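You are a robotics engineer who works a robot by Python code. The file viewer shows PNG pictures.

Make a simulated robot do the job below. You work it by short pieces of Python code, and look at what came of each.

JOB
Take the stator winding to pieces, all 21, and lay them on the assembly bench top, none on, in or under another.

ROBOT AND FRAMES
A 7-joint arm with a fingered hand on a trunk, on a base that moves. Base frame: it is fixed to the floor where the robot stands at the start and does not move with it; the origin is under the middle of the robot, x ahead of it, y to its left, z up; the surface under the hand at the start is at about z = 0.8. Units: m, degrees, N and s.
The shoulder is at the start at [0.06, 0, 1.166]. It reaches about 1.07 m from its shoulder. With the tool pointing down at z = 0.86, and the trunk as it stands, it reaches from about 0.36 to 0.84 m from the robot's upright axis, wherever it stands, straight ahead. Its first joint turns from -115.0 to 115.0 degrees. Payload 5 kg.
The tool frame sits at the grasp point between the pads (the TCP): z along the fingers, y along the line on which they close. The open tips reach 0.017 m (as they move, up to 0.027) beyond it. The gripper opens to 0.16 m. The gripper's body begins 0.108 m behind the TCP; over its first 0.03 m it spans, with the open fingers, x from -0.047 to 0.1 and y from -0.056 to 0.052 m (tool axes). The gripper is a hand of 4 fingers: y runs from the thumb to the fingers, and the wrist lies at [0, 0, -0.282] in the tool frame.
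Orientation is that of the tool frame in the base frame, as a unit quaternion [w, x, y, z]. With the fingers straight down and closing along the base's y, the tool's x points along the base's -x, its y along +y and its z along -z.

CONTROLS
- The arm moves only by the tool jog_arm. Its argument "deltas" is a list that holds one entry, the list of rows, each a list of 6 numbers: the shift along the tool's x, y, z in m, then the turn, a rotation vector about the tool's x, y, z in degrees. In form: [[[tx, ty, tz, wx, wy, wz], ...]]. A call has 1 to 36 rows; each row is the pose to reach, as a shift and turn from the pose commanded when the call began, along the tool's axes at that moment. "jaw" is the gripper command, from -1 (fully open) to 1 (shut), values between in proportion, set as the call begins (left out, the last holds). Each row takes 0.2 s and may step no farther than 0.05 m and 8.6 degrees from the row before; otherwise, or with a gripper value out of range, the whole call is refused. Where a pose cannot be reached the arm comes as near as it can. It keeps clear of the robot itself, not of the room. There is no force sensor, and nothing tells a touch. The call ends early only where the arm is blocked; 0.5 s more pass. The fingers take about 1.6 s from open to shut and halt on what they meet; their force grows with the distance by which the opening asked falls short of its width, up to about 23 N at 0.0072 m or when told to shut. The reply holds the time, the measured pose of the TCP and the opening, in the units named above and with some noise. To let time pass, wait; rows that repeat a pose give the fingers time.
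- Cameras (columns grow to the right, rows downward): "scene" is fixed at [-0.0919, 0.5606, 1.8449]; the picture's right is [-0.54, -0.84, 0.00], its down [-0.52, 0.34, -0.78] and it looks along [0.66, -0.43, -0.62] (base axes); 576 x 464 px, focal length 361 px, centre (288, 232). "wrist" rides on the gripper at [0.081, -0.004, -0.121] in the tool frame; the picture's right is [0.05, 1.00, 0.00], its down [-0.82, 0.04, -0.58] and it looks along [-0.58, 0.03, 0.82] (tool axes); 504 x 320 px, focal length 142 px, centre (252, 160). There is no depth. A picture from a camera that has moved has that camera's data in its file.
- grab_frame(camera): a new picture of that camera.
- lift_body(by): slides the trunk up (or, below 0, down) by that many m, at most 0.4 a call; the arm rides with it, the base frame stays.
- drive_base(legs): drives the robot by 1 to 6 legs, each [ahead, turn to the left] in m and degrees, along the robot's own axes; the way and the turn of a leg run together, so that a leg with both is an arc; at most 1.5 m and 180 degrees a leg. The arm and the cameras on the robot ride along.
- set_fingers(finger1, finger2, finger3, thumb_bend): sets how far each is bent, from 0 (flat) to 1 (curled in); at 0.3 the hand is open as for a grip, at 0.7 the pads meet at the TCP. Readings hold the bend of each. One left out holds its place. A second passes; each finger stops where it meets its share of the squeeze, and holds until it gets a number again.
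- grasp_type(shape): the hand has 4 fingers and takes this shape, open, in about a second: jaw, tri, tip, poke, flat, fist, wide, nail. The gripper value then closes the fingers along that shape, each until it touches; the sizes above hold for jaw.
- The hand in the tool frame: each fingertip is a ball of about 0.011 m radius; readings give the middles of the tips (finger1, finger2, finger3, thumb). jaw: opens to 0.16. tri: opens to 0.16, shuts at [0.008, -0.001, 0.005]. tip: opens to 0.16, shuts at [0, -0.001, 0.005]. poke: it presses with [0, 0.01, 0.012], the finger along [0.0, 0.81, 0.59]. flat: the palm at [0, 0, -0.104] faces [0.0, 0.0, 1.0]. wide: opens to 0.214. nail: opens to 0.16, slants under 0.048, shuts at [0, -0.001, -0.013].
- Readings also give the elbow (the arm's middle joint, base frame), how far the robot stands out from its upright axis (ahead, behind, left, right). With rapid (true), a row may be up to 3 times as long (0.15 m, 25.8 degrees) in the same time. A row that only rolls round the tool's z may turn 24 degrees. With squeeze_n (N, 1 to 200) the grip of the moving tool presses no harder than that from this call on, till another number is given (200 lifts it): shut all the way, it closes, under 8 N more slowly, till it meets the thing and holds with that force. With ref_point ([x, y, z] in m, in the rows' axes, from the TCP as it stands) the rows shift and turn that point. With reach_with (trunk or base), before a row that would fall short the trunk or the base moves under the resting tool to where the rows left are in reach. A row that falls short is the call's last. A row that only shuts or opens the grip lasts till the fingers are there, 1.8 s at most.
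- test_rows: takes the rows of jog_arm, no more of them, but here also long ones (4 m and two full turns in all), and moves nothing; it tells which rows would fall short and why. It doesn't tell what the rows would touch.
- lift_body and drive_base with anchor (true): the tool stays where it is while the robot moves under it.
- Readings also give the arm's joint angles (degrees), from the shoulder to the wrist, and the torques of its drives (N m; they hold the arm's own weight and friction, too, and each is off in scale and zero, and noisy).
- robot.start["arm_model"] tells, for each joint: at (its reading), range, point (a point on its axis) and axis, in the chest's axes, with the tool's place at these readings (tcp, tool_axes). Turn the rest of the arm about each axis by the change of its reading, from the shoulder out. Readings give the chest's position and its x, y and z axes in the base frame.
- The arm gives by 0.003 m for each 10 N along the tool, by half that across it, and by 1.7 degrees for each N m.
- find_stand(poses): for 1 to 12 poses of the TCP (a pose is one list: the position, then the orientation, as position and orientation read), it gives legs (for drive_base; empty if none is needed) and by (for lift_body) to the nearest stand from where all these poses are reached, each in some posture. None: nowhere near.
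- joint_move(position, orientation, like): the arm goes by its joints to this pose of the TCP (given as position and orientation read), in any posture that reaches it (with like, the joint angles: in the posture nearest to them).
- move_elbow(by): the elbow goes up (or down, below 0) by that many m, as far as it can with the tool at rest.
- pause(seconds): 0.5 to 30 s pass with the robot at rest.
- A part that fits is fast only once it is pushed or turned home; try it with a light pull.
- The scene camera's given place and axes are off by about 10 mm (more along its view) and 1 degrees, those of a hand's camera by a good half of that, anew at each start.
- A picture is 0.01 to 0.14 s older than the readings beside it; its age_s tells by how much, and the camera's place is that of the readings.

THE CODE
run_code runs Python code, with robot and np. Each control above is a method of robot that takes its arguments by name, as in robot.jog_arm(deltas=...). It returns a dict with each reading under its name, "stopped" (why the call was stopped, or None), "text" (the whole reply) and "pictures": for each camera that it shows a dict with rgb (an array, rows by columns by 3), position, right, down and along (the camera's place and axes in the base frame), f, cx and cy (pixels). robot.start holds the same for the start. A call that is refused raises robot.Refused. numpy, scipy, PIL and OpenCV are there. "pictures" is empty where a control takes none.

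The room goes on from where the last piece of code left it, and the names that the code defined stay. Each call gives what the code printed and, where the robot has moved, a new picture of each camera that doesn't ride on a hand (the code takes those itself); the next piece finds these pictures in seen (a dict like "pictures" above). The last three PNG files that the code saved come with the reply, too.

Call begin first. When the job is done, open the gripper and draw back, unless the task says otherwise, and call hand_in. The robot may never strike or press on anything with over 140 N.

Request:
begin()

```text
The code runs in /workdir/runs/start0.
time: 0.0
position: [0.5424, -0.0371, 1.0703]
orientation: [0.0, 0.001, 1.0, -0.001]
width: 0.1603
shape: jaw
bend: [0.3, 0.3, 0.3, 0.3]
fingertips: [[0.0301, 0.091, 0.0071], [0.0004, 0.09, 0.0077], [-0.0296, 0.0898, 0.0065], [0.0006, -0.0918, 0.0035]]
joint angles: [8.1, 14.2, 4.2, 108.5, -19.7, 67.3, -111.8]
joint torques: [0.54, -16.21, 1.22, -8.34, 0.14, 0.07, -0.01]
elbow: [0.1879, -0.0143, 1.53]
trunk travel left (down, up): [-0.775, 0.215]
robot x, y, heading: [0.002, 0.0008, 0.0]
stands out: [0.603, 0.302, 0.345, 0.345]
chest position: [0.0004, 0.0002, 1.1663]
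chest axes: [[1.0, 0.0, 0.0], [0.0, 1.0, 0.0], [0.0, 0.0, 1.0]]
at 0 s; pictures: scene
```

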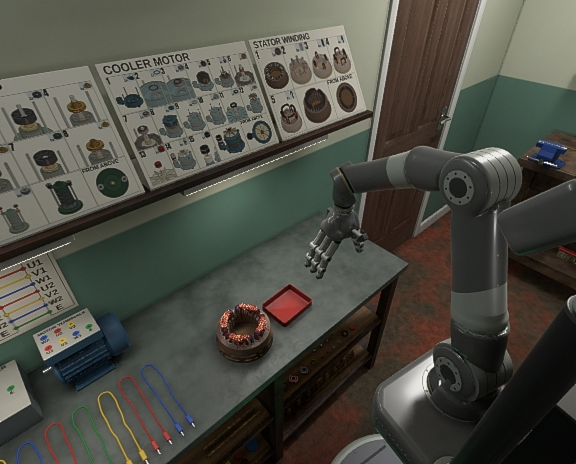

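```python
from PIL import Image
import json
print({k:v for k,v in robot.start.items() if k not in('pictures','text')})
r=robot.grab_frame(camera='wrist')
p=r['pictures']['wrist']; print({k:v for k,v in p.items() if k!='rgb'})
Image.fromarray(p['rgb']).resize((1512,960),Image.LANCZOS).save('w.png')
s=robot.start['pictures']['scene']; print({k:v for k,v in s.items() if k!='rgb'})
im=Image.fromarray(s['rgb'])
im.crop((240,15,390,145)).resize((1200,1040),Image.LANCZOS).save('poster.png')
im.crop((195,270,325,380)).resize((1170,990),Image.LANCZOS).save('st.png')
```

```text
{'stopped': None, 'time': 0.0, 'position': [0.5424, -0.0371, 1.0703], 'orientation': [0.0, 0.001, 1.0, -0.001], 'width': 0.1603, 'shape': 'jaw', 'bend': [0.3, 0.3, 0.3, 0.3], 'fingertips': [[0.0301, 0.091, 0.0071], [0.0004, 0.09, 0.0077], [-0.0296, 0.0898, 0.0065], [0.0006, -0.0918, 0.0035]], 'joint angles': [8.1, 14.2, 4.2, 108.5, -19.7, 67.3, -111.8], 'joint torques': [0.54, -16.21, 1.22, -8.34, 0.14, 0.07, -0.01], 'elbow': [0.1879, -0.0143, 1.53], 'trunk travel left (down, up)': [-0.775, 0.215], 'robot x, y, heading': [0.002, 0.0008, 0.0], 'stands out': [0.603, 0.302, 0.345, 0.345], 'chest position': [0.0004, 0.0002, 1.1663], 'chest axes': [[1.0, 0.0, 0.0], [0.0, 1.0, 0.0], [0.0, 0.0, 1.0]], 'arm_model': {'at': [8.13, 14.15, 4.22, 108.51, -19.66, 67.34, -111.8], 'range': [[-112.0, 112.0], [-18.0, 155.0], [-147.0, 147.0], [2.0, 147.0], [-164.0, 164.0], [-164.0, 164.0], [-172.0, 172.0]], 'point': [[0.0599, 0.0, -0.0999], [0.0599, -0.0001, 0.0001], [0.088, -0.0041, 0.1126], [0.1918, -0.016, 0.3656], [0.3188, -0.0243, 0.3311], [0.5436, -0.0376, 0.187], [0.5436, -0.0376, 0.117]], 'axis': [[0.0, 0.0, -1.0], [0.1414, 0.99, 0.0001], [0.242, -0.0346, 0.9697], [0.0704, 0.9974, 0.018], [0.8409, -0.0496, -0.539],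 [0.3217, 0.804, -0.5002], [0.0001, 0.0, -1.0]], 'slides': [False, False, False, False, False, False, False], 'tcp': [0.5436, -0.0376, -0.0947], 'tool_axes': [[-1.0, 0.0, -0.0001], [0.0, 1.0, 0.0], [0.0001, 0.0, -1.0]]}}
{'position': array([ 0.4629, -0.041 ,  1.1932]), 'right': array([-5.080e-02,  9.987e-01, -4.000e-04]), 'down': array([0.8162, 0.0418, 0.5762]), 'along': array([ 0.5755,  0.029 , -0.8173]), 'f': 141.8, 'cx': 252.0, 'cy': 160.0, 'age_s': 0.037}
{'position': array([-0.0919,  0.5606,  1.8449]), 'right': array([-0.5431, -0.8397,  0.    ]), 'down': array([-0.521 ,  0.337 , -0.7842]), 'along': array([ 0.6585, -0.4259, -0.6204]), 'f': 361.3, 'cx': 288.0, 'cy': 232.0, 'age_s': 0.066}
at 0 s; pictures: w.png, poster.png, st.png
```

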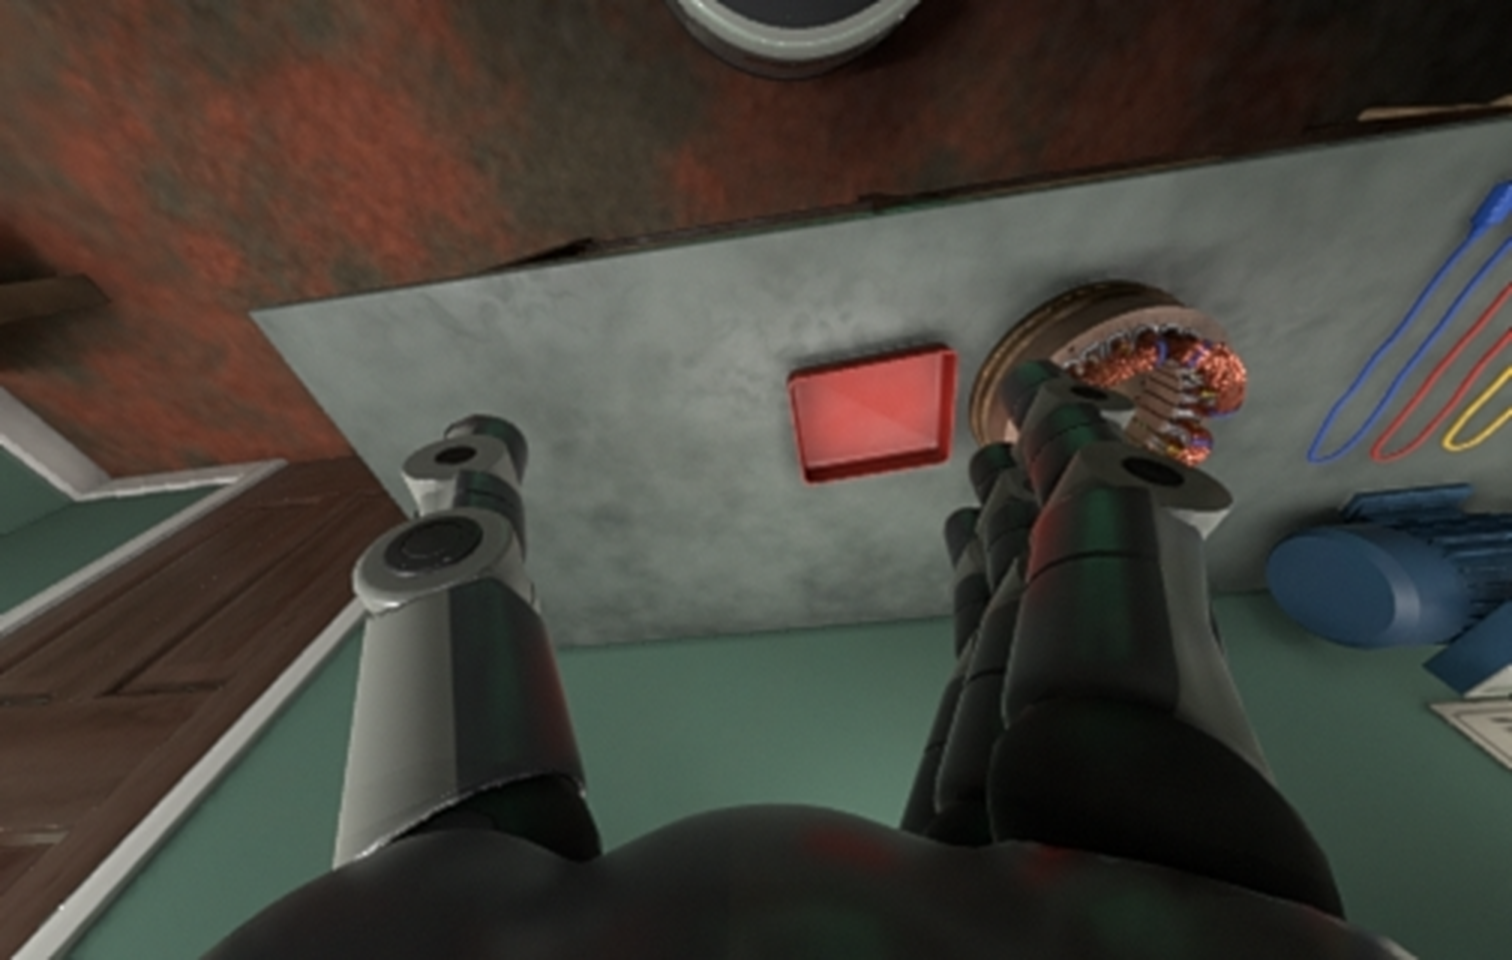

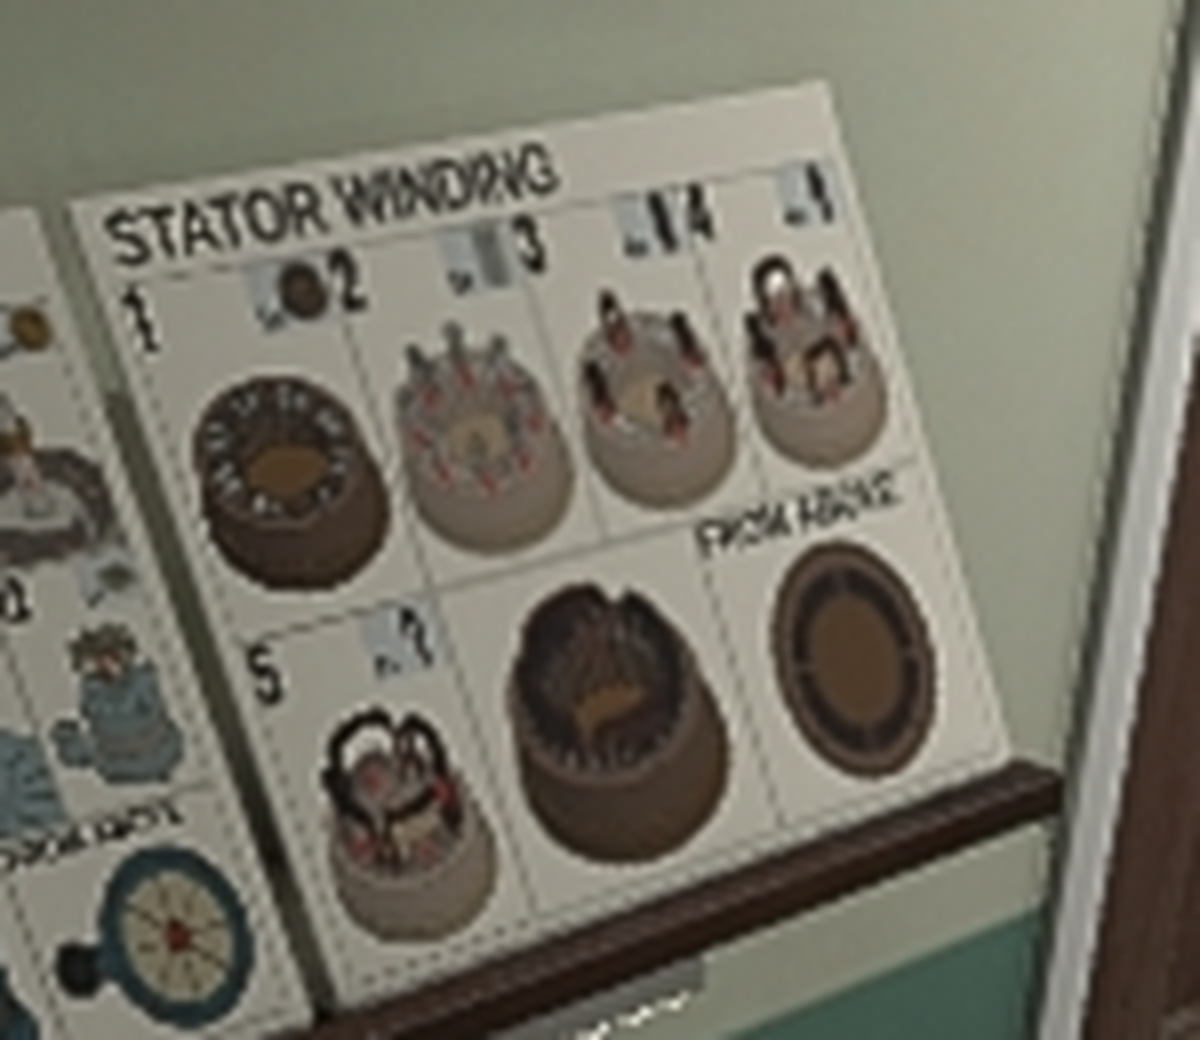

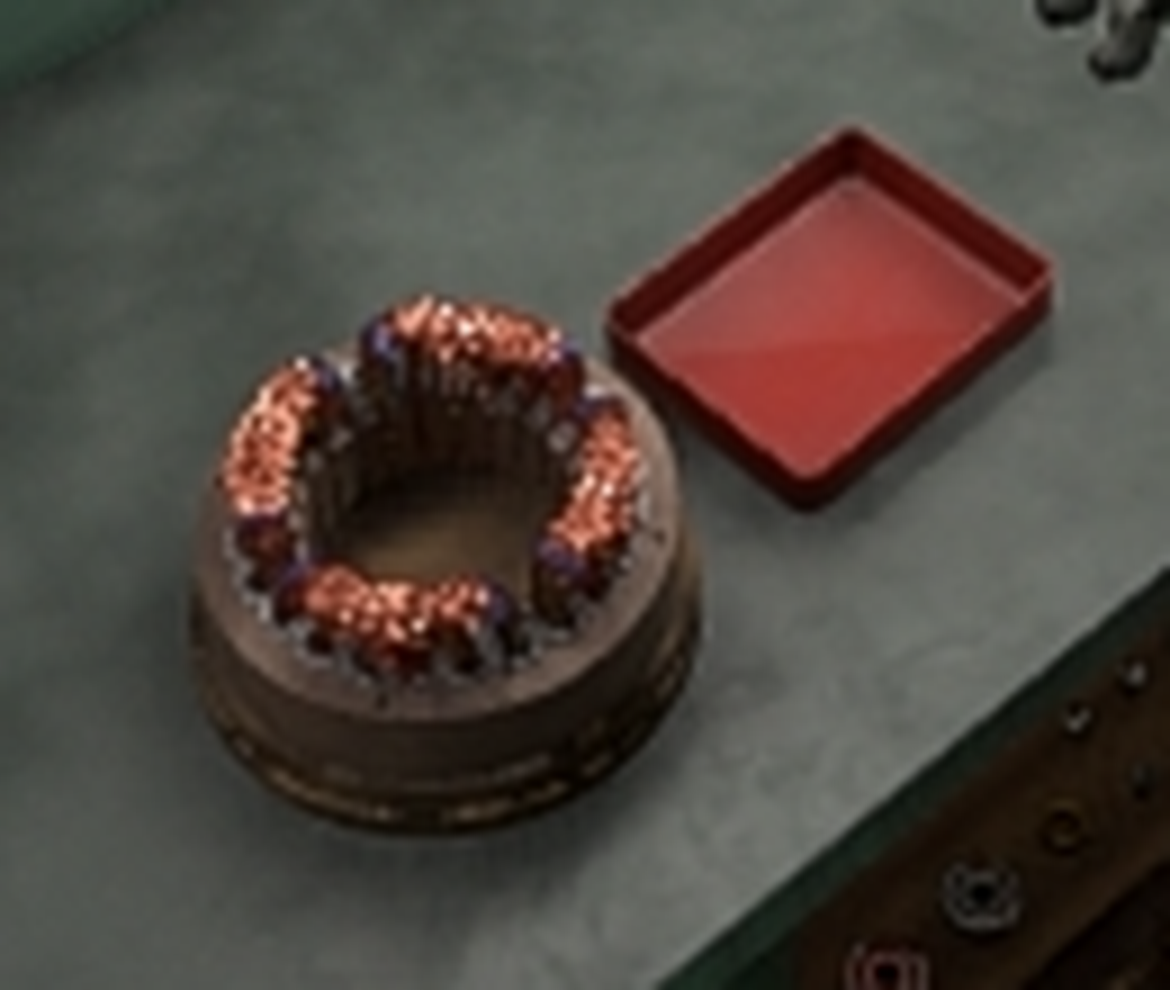

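```python
import cv2
from scipy.spatial.transform import Rotation as Rot, Slerp
np.set_printoptions(precision=4,suppress=True,linewidth=160)
def q2R(q): return Rot.from_quat([q[1],q[2],q[3],q[0]]).as_matrix()
def R2q(R):
    q=Rot.from_matrix(R).as_quat(); return [float(q[3]),float(q[0]),float(q[1]),float(q[2])]
def ray(p,u,v):
    d=p['along']+p['right']*(u-p['cx'])/p['f']+p['down']*(v-p['cy'])/p['f']; return d/np.linalg.norm(d)
def onz(p,u,v,z):
    d=ray(p,u,v); return p['position']+d*(z-p['position'][2])/d[2]
def proj(p,X):
    d=np.asarray(X)-p['position']; z=d@p['along']
    return np.stack([p['cx']+p['f']*(d@p['right'])/z,p['cy']+p['f']*(d@p['down'])/z],-1)
def tri(obs):
    A=np.zeros((3,3));b=np.zeros(3)
    for p,u,v in obs:
        d=ray(p,u,v);M=np.eye(3)-np.outer(d,d);A+=M;b+=M@p['position']
    X=np.linalg.solve(A,b)
    return X,[proj(p,X)-np.array([u,v]) for p,u,v in obs]
s0=robot.start['pictures']['scene']; w0=p
# tray corners
for a,b in [((195+850/9,270+125/9),(808/3,483/3)),((195+1052/9,270+268/9),(789/3,378/3)),((195+808/9,270+483/9),(957/3,348/3)),((195+608/9,270+320/9),(950/3,462/3))]:
    print(tri([(s0,*a),(w0,*b)]))
print('bench corner',tri([(s0,409,263),(w0,250/3,313/3)]))
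print('stator',onz(s0,195+440/9,270+530/9,0.87))
print('back edge',onz(w0,560/3,648/3,0.8),onz(w0,950/3,618/3,0.8),onz(w0,1270/3,592/3,0.8))
print('front edge',onz(w0,250/3,313/3,0.8),onz(w0,870/3,213/3,0.8),onz(w0,1500/3,125/3,0.8))
```

```text
(array([0.7236, 0.0279, 0.8205]), [array([-0.3081, -0.5364]), array([-0.0347, -0.7053])])
(array([ 0.6135, -0.0022,  0.8122]), [array([0.1565, 0.098 ]), array([0.0891, 0.256 ])])
(array([0.5751, 0.143 , 0.8169]), [array([-0.1095, -0.1236]), array([-0.0385, -0.177 ])])
(array([0.6864, 0.1696, 0.823 ]), [array([-0.5367, -0.8742]), array([-0.0862, -1.1604])])
bench corner (array([ 0.5875, -0.5074,  0.7709]), [array([ 0.585 , -1.4273]), array([ 2.7363, -0.998 ])])
stator [0.5948 0.2871 0.87  ]
back edge [ 1.0773 -0.3175  0.8   ] [0.9724 0.2695 0.8   ] [0.8932 0.695  0.8   ]
front edge [ 0.5818 -0.4841  0.8   ] [0.4794 0.0492 0.8   ] [0.404 0.486 0.8  ]
at 0 s; pictures: none, as the robot has not moved
```

```python
r=robot.grab_frame(camera='wrist'); print(r.keys()); print(r['text'])
class S: pass
st=S()
def meas(n=1):
    P=[];Q=[]
    for i in range(n):
        r=robot.grab_frame(camera='wrist'); P.append(r['position']);Q.append(q2R(r['orientation']))
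    st.r=r
    return np.mean(P,0),Rot.from_matrix(np.array(Q)).mean().as_matrix()
try:
    P=np.array([robot.grab_frame(camera='wrist')['position'] for i in range(10)]);print(P.mean(0),P.std(0))
except Exception as e: print(repr(e))
nw=np.array([0.984,0.178,0]); 
for uv in [(250,40),(343,25),(372,108),(281,140)]:
    d=ray(s0,*uv); t=((np.array([0.95,0.27,0])-s0['position'])@nw)/(d@nw); print(s0['position']+t*d)
```

```text
dict_keys(['stopped', 'text', 'taken', 'pictures'])
taken
KeyError('position')
[ 1.0003 -0.008   1.6208]
[ 1.0782 -0.4389  1.6159]
[ 1.1257 -0.701   1.2434]
[ 1.022  -0.1278  1.2604]
at 0 s; pictures: none, as the robot has not moved
```

```python
def upd(r):
    st.r=r; st.p=np.array(r['position']); st.R=q2R(r['orientation']); return r
def sync():
    P=[];Q=[]
    for i in range(3):
        r=robot.pause(seconds=0.5);P.append(r['position']);Q.append(q2R(r['orientation']))
    upd(r); st.cp=np.mean(P,0); st.cR=Rot.from_matrix(np.array(Q)).mean().as_matrix()
def rows_to(way,step=0.03,astep=6.0,p0=None,R0=None):
    p0=st.cp if p0 is None else p0; R0=st.cR if R0 is None else R0
    out=[];pa,Ra=p0,R0
    for pb,Rb in way:
        pb=np.array(pb,float); Rb=Ra if Rb is None else Rb
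        rv=Rot.from_matrix(Ra.T@Rb).as_rotvec()
        n=max(1,int(np.ceil(np.linalg.norm(pb-pa)/step-1e-6)),int(np.ceil(np.degrees(np.linalg.norm(rv))/astep-1e-6)))
        for i in range(1,n+1):
            out.append((pa+(pb-pa)*i/n,Ra@Rot.from_rotvec(rv*i/n).as_matrix()))
        pa,Ra=pb,Rb
    return out
def rel(ps):
    return [[float(x) for x in list(st.cR.T@(p-st.cp))+list(np.degrees(Rot.from_matrix(st.cR.T@R).as_rotvec()))] for p,R in ps]
def path(way,step=0.03,astep=6.0,quiet=False,**kw):
    ps=rows_to(way,step,astep)
    while ps:
        ch,ps=ps[:36],ps[36:]
        r=upd(robot.jog_arm(deltas=[rel(ch)],**kw))
        st.cp,st.cR=ch[-1]
        if r['stopped']:
            print('STOPPED',r['stopped']); print(r['text']); sync(); return r
    e=st.p-st.cp; ea=np.degrees(Rot.from_matrix(st.R@st.cR.T).as_rotvec())
    if not quiet: print('at',st.p,'err mm',(e*1000).round(1),'deg',ea.round(1),'w',r['width'])
    return r
def go(p,R=None,**kw): return path([(p,R)],**kw)
def test(way):
    ps=rows_to(way,0.15,25); return robot.test_rows(deltas=[rel(ps)])['text']
RD=np.diag([-1.,1,-1])
def Rz(a): return Rot.from_euler('z',a,degrees=True).as_matrix()
def Ry(a): return Rot.from_euler('y',a,degrees=True).as_matrix()
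def Rx(a): return Rot.from_euler('x',a,degrees=True).as_matrix()
def ori(yaw=0,pitch=0,roll=0): return Rz(yaw)@Ry(-pitch)@Rx(roll)@RD
def wr(): return robot.grab_frame(camera='wrist')['pictures']['wrist']
def sc(): return robot.grab_frame(camera='scene')['pictures']['scene']
def wavg(n=6,cam='wrist'):
    ps=[robot.grab_frame(camera=cam)['pictures'][cam] for i in range(n)]
    p=dict(ps[-1]); p['rgb']=np.mean([q['rgb'].astype(float) for q in ps],0).round().astype(np.uint8)
    for k in('position','right','down','along'): p[k]=np.mean([q[k] for q in ps],0)
    return p
def show(p,name='w.png',box=None,k=3,rot=0,gam=1.0):
    a=p['rgb']
    if gam!=1: a=(255*(a/255.)**gam).astype(np.uint8)
    im=Image.fromarray(a)
    if box: im=im.crop(box)
    im=im.resize((int(im.width*k),int(im.height*k)),Image.BICUBIC)
    if rot: im=im.rotate(rot,expand=True)
    im.save(name)
sync(); print(st.cp,st.cR)
way=[((0.6,-0.15,1.2),ori(0,30)),((0.72,-0.28,1.35),ori(10,75))]
print(test(way))
```

```text
[ 0.5425 -0.0371  1.0703] [[-1.     0.002 -0.   ]
 [ 0.002  1.    -0.002]
 [-0.    -0.002 -1.   ]]
every row is in reach
fingertips at the last pose, as now bent (base frame): [[0.705, -0.192, 1.32], [0.713, -0.191, 1.349], [0.72, -0.19, 1.378], [0.742, -0.37, 1.349]]
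at 2 s; pictures: scene
```

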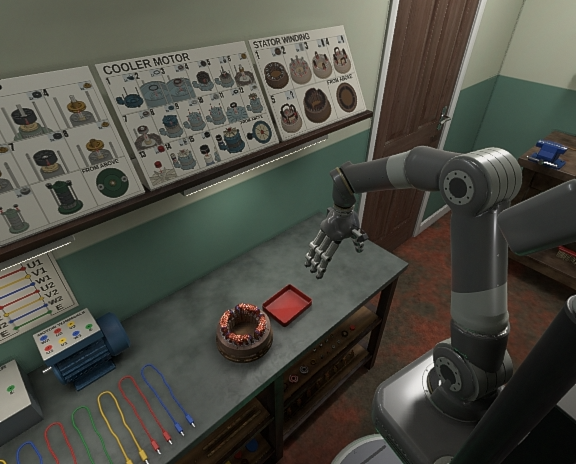

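```python
path(way)
pA=wavg(); show(pA,rot=180)
```

```text
at [ 0.7222 -0.2809  1.3533] err mm [ 2.2 -0.9  3.3] deg [0.1 0.3 0.1] w 0.1603
at 7 s; pictures: scene, w.png
```

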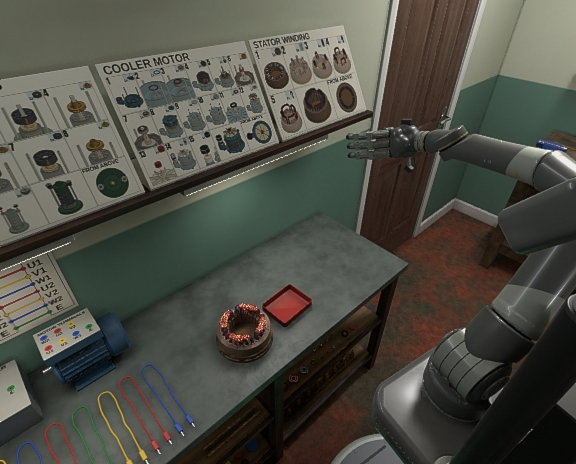

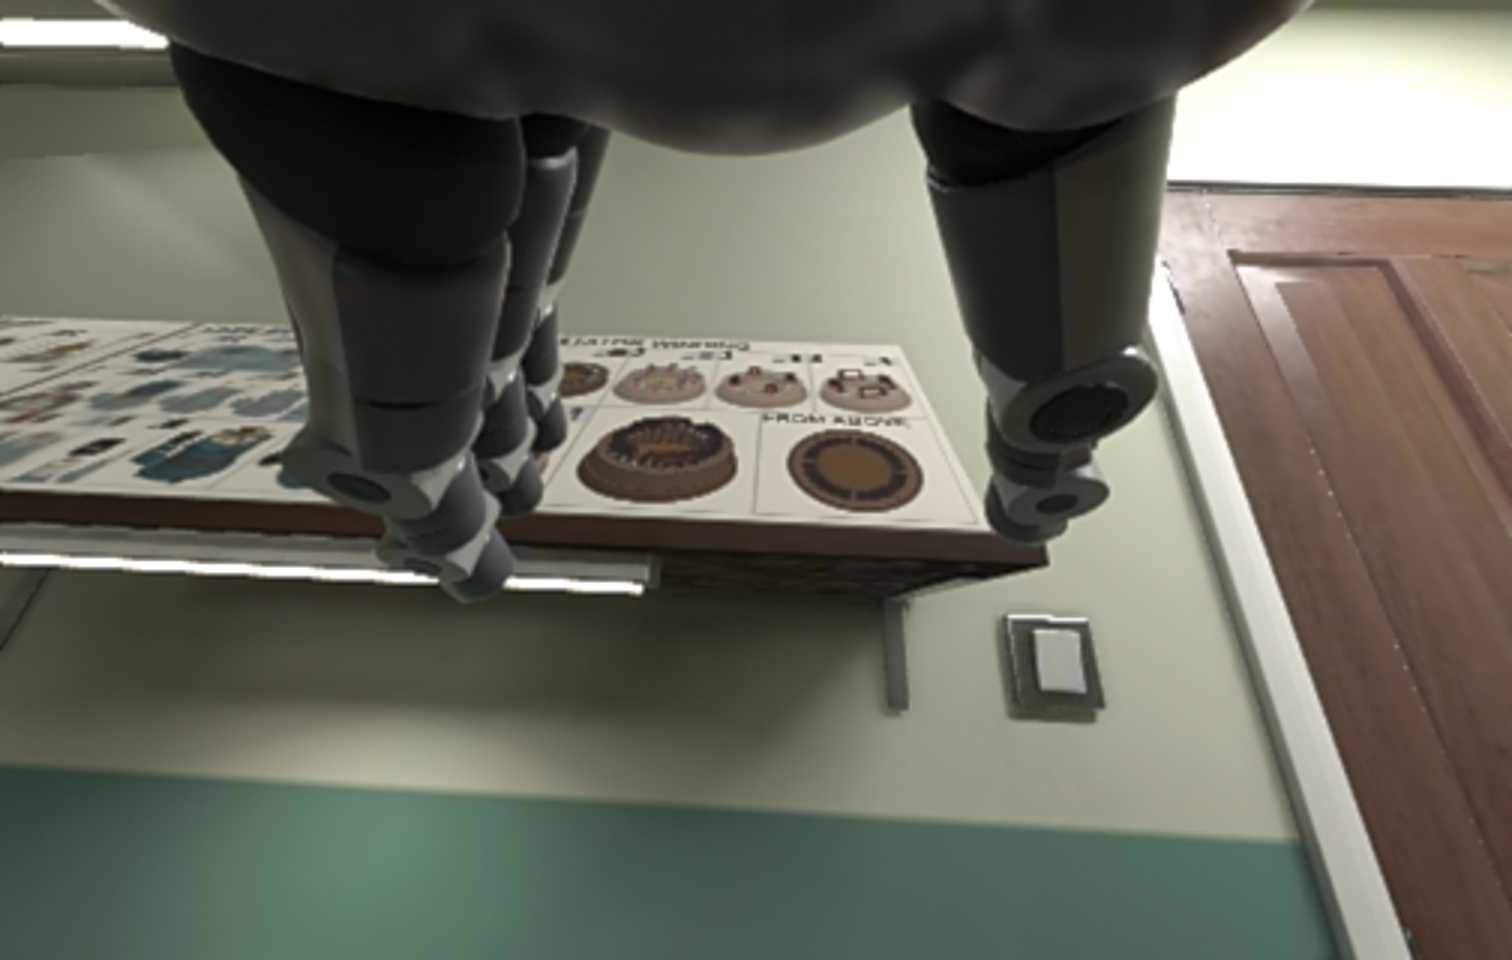

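```python
def f180(x,y,k=3): return (504-x/k,320-y/k)
for n,a,b in [('TR',(240+825/8,15+80/8),(900,347)),('BR',(240+1012/8,15+755/8),(1000,530)),('above',(240+852/8,15+658/8),(853,468)),('shelf',(240+1060/8,15+775/8),(1047,548)),('big',(240+615/8,15+700/8),(660,450))]:
    print(n,tri([(s0,*a),(pA,*f180(*b))]))
```

```text
TR (array([ 1.0152, -0.3818,  1.6268]), [array([-0.8746,  0.5252]), array([-0.7421,  0.793 ])])
BR (array([ 0.8641, -0.403 ,  1.373 ]), [array([ 0.1036, -0.1075]), array([ 0.1722, -0.1445])])
above (array([ 0.8863, -0.3183,  1.4253]), [array([-0.0741,  0.0408]), array([-0.1101,  0.1412])])
shelf (array([ 0.8545, -0.4242,  1.3614]), [array([-0.287 ,  0.1617]), array([-0.6178,  0.4934])])
big (array([ 0.8679, -0.1733,  1.4378]), [array([-0.2053,  0.2972]), array([-0.3181,  0.4405])])
at 7 s; pictures: none, as the robot has not moved
```

```python
upd(robot.grasp_type(shape='wide'))
camT=np.array([0.081,-0.004,-0.121])
R=ori(10,55)
cam=np.array([0.69,-0.2,1.6]); tp=cam-R@camT; print(tp)
way=[((0.66,-0.22,1.5),ori(10,65)),(tp,R)]
print(test(way))
```

```text
[ 0.8327 -0.1708  1.5969]
would fall short: row 4 (row 4: the arm is stretched; short by 0.047 m and 3.0 degrees; the last pose is in reach with the trunk moved by 0.2 m; with reach_with the robot looks for a place from which the rows are in reach)
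fingertips at the last pose, as now bent (base frame): [[0.788, -0.06, 1.58], [0.805, -0.057, 1.604], [0.821, -0.054, 1.629], [0.843, -0.291, 1.606]]
at 8 s; pictures: scene
```

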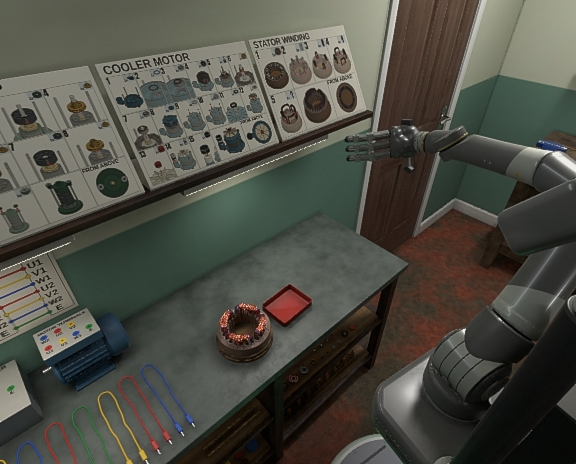

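```python
upd(robot.lift_body(by=0.2)); sync()
go(tp,R)
pB=wavg(8); show(pB,rot=180)
```

```text
at [ 0.833  -0.1711  1.6013] err mm [ 0.3 -0.3  4.4] deg [-0.  -0.1  0.1] w 0.2131
at 14 s; pictures: scene, w.png
```

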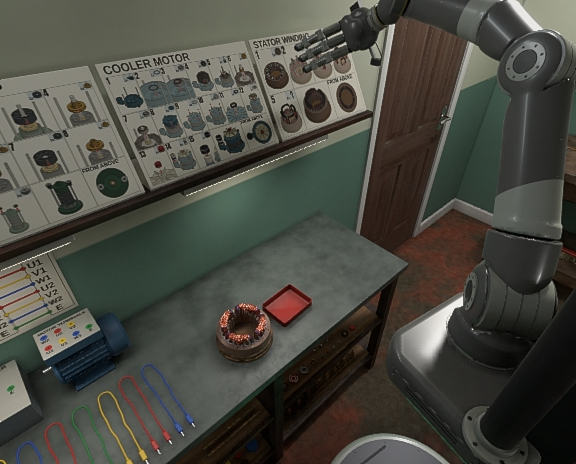

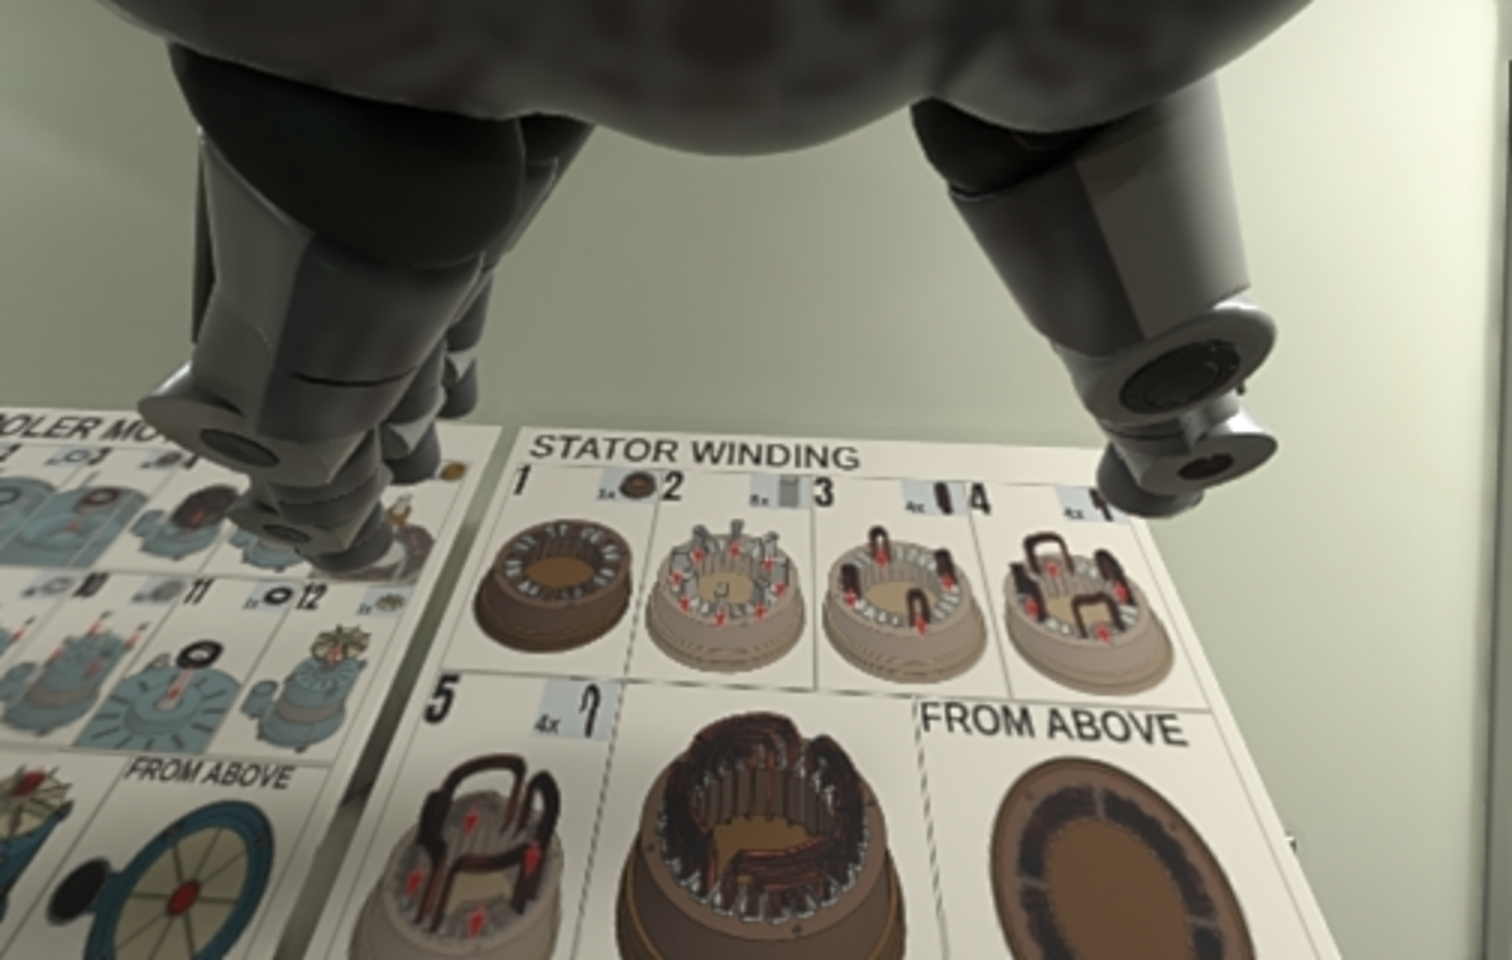

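```python
show(pB,'a.png',box=(504-400,320-240,504-150,320-145),k=7,rot=180)
go(tp+np.array([-0.02,0.03,-0.07]),ori(10,50))
pC=wavg(8); show(pC,'b.png',box=(80,0,420,200),k=5,rot=180)
```

```text
at [ 0.8137 -0.1413  1.528 ] err mm [ 1.  -0.5  1.1] deg [ 0.1 -0.1  0.2] w 0.2131
at 15 s; pictures: scene, a.png, b.png
```

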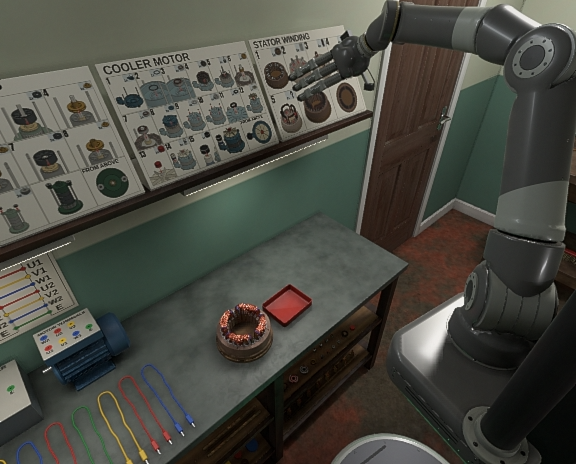

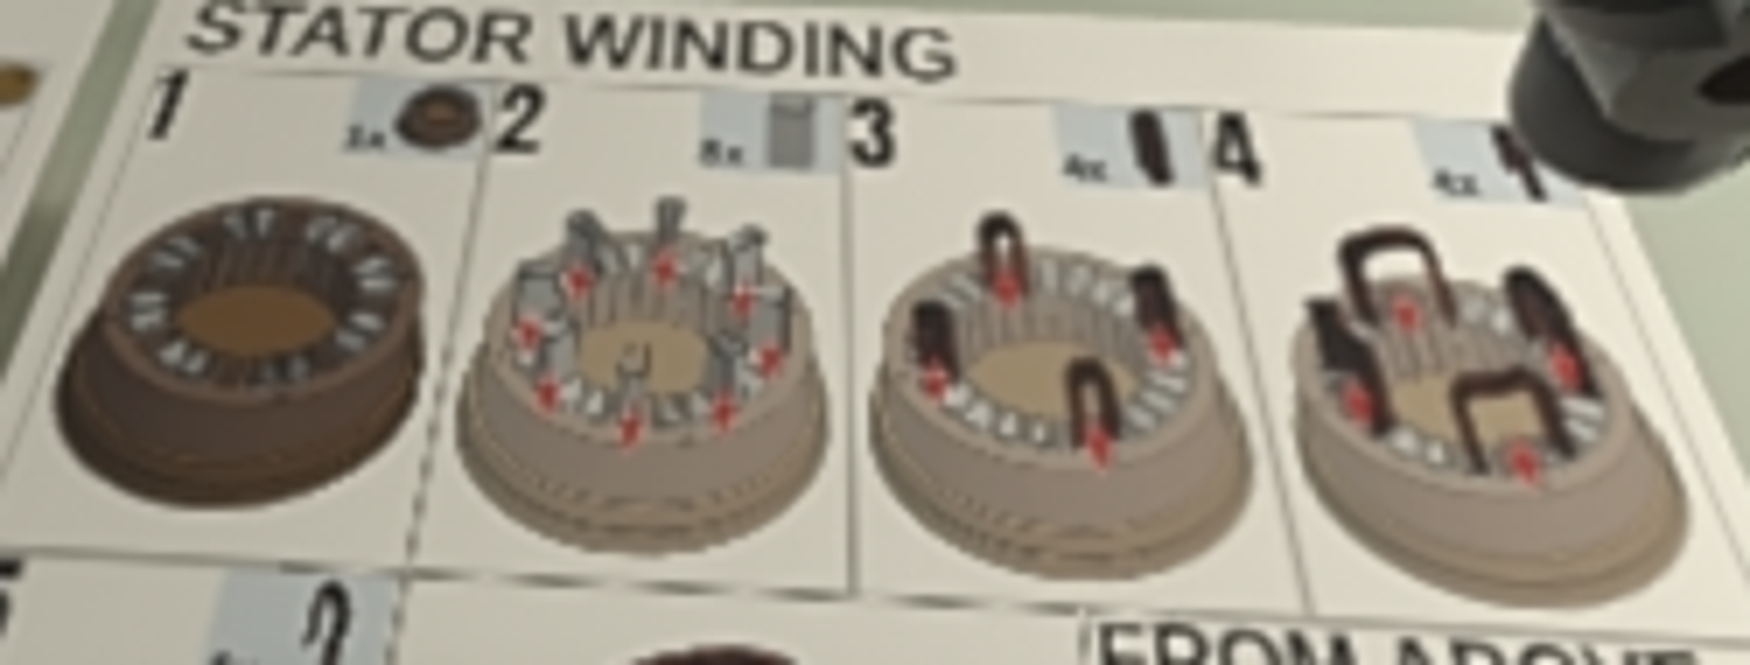

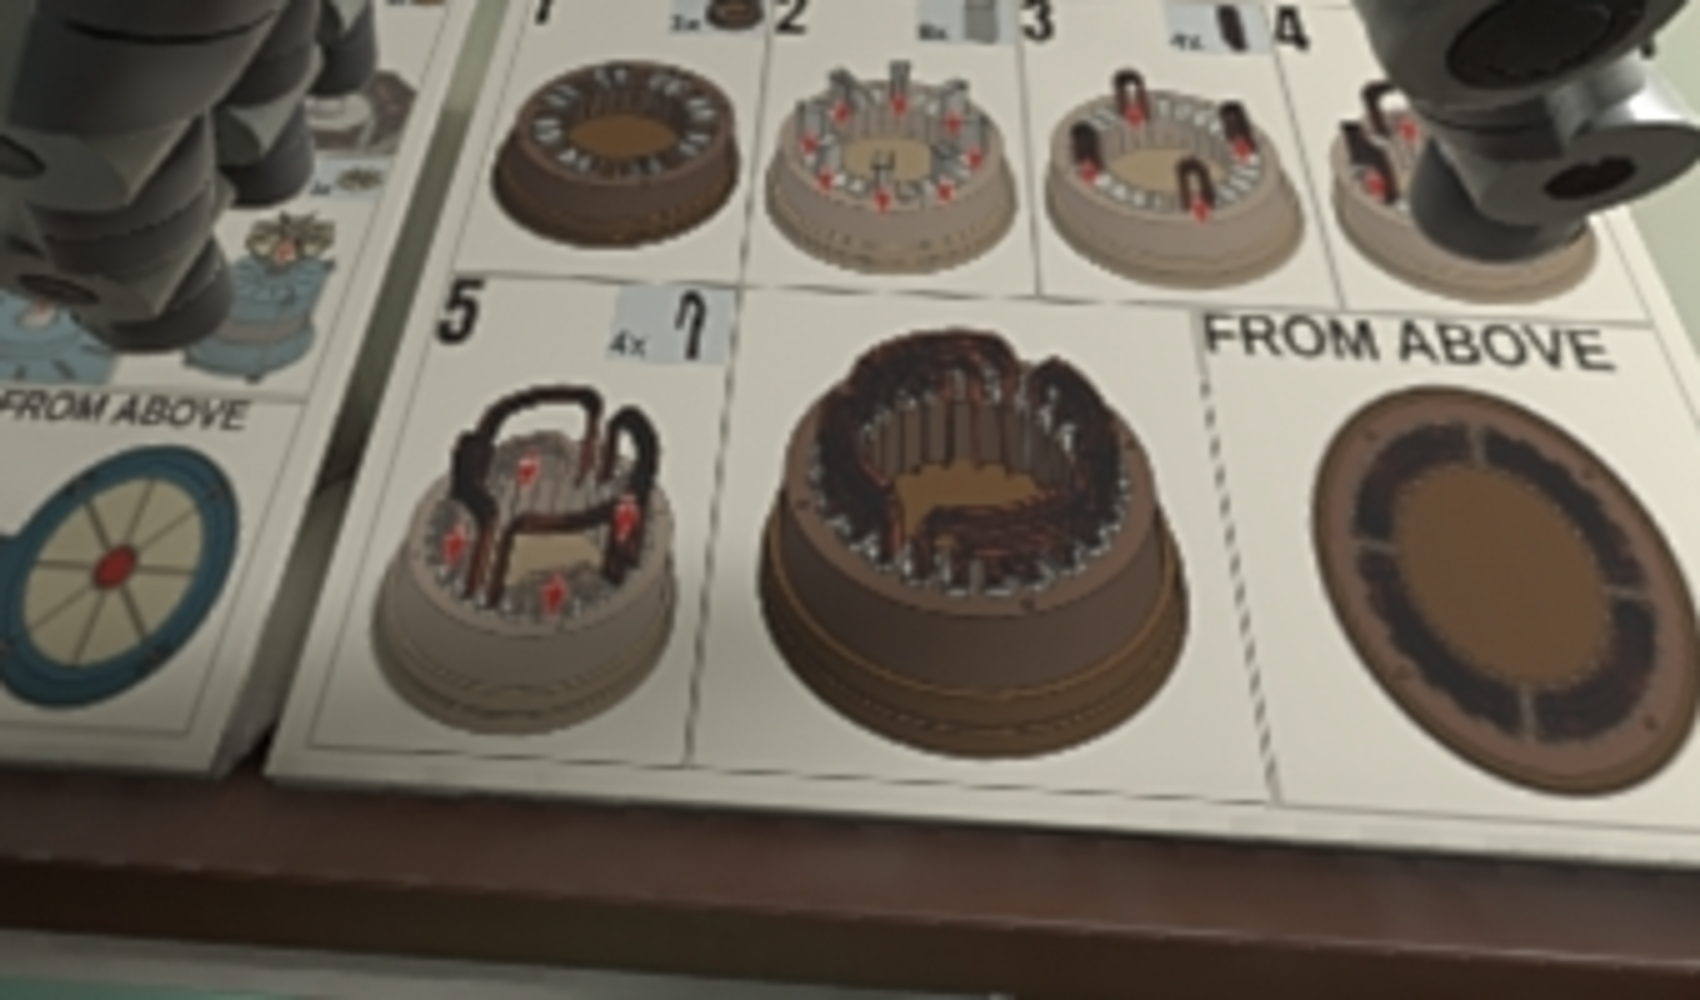

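```python
path([((0.66,-0.16,1.5),ori(10,50)),((0.58,-0.1,1.3),ori(10,10))])
upd(robot.lift_body(by=-0.2)); sync()
path([((0.56,0.1,1.08),ori(10,0)),((0.57,0.28,1.02),ori(10,0))])
p1=wavg(8); show(p1); print(st.r['text'])
```

```text
at [ 0.5784 -0.1008  1.3007] err mm [-1.6 -0.8  0.7] deg [-0.2 -0.   0.3] w 0.2131
at [0.5723 0.2793 1.0214] err mm [ 2.3 -0.7  1.4] deg [-0.1 -0.1 -0.4] w 0.2131
time: 26.5
position: [0.5723, 0.2793, 1.0214]
orientation: [0.001, -0.084, 0.996, -0.001]
width: 0.2131
shape: wide
bend: [0.08, 0.08, 0.08, 0.0]
fingertips: [[0.031, 0.1198, -0.0119], [-0.0002, 0.1193, -0.0118], [-0.0299, 0.1188, -0.0123], [-0.0003, -0.1196, -0.0154]]
joint angles: [3.4, 38.2, 45.5, 91.9, -50.6, 73.9, -70.3]
joint torques: [0.85, -20.32, 6.8, -6.71, 0.24, -0.12, 0.09]
elbow: [0.3208, 0.0128, 1.4554]
joints allow a turn about the tool's z of: [360.0, -110.0]
trunk travel left (down, up): [-0.775, 0.215]
robot x, y, heading: [0.002, 0.0008, 0.0]
stands out: [0.635, 0.302, 0.417, 0.345]
chest position: [-0.0001, 0.0003, 1.1652]
chest axes: [[1.0, 0.0, 0.0001], [0.0, 1.0, 0.0], [-0.0001, 0.0, 1.0]]
at 26 s; pictures: scene, w.png
```

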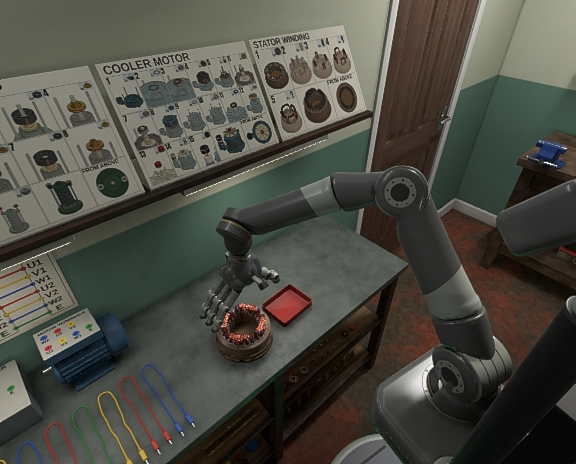

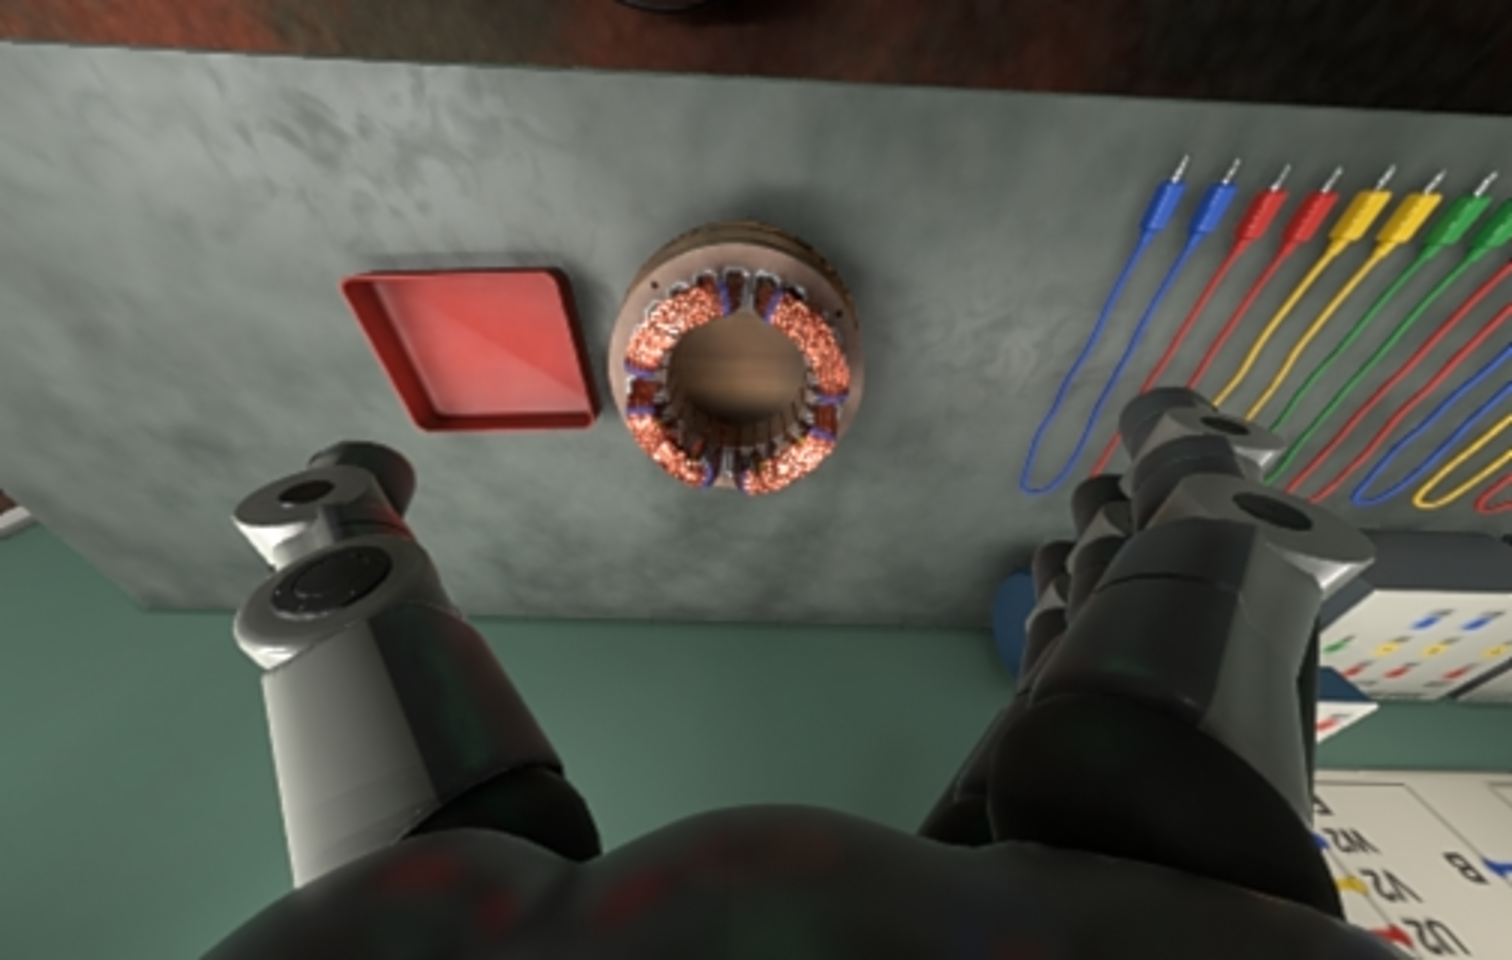

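```python
V=[]
def view(n=8):
    sync_r=upd(robot.pause(seconds=0.5))
    p=wavg(n); p['tp']=st.p.copy(); p['tR']=st.R.copy(); p['cp']=st.cp.copy(); p['cR']=st.cR.copy(); p['tips']=st.r['fingertips']; V.append(p); return p
view()
print(tri([(s0,195+383/9,270+700/9),(p1,838/3,314/3)]),tri([(s0,195+658/9,270+537/9),(p1,655/3,286/3)]))
go((0.60,0.285,0.95),ori(10,0)); p2=view(); show(p2,'a.png',box=(160,20,340,190),k=7)
go((0.66,0.29,0.96),ori(10,-20)); p3=view(); show(p3,'b.png',box=(160,30,340,200),k=7)
```

```text
(array([0.5524, 0.3309, 0.8523]), [array([0.5893, 0.2116]), array([0.4839, 0.9425])]) (array([0.562 , 0.2126, 0.8494]), [array([ 0.8849, -0.2068]), array([1.4306, 0.9215])])
at [0.6026 0.2838 0.9515] err mm [ 2.6 -1.2  1.5] deg [-0.   0.1 -0.2] w 0.2131
at [0.662  0.2905 0.9631] err mm [2.  0.5 3.1] deg [ 0.6 -0.1 -0.2] w 0.2131
at 30 s; pictures: scene, a.png, b.png
```

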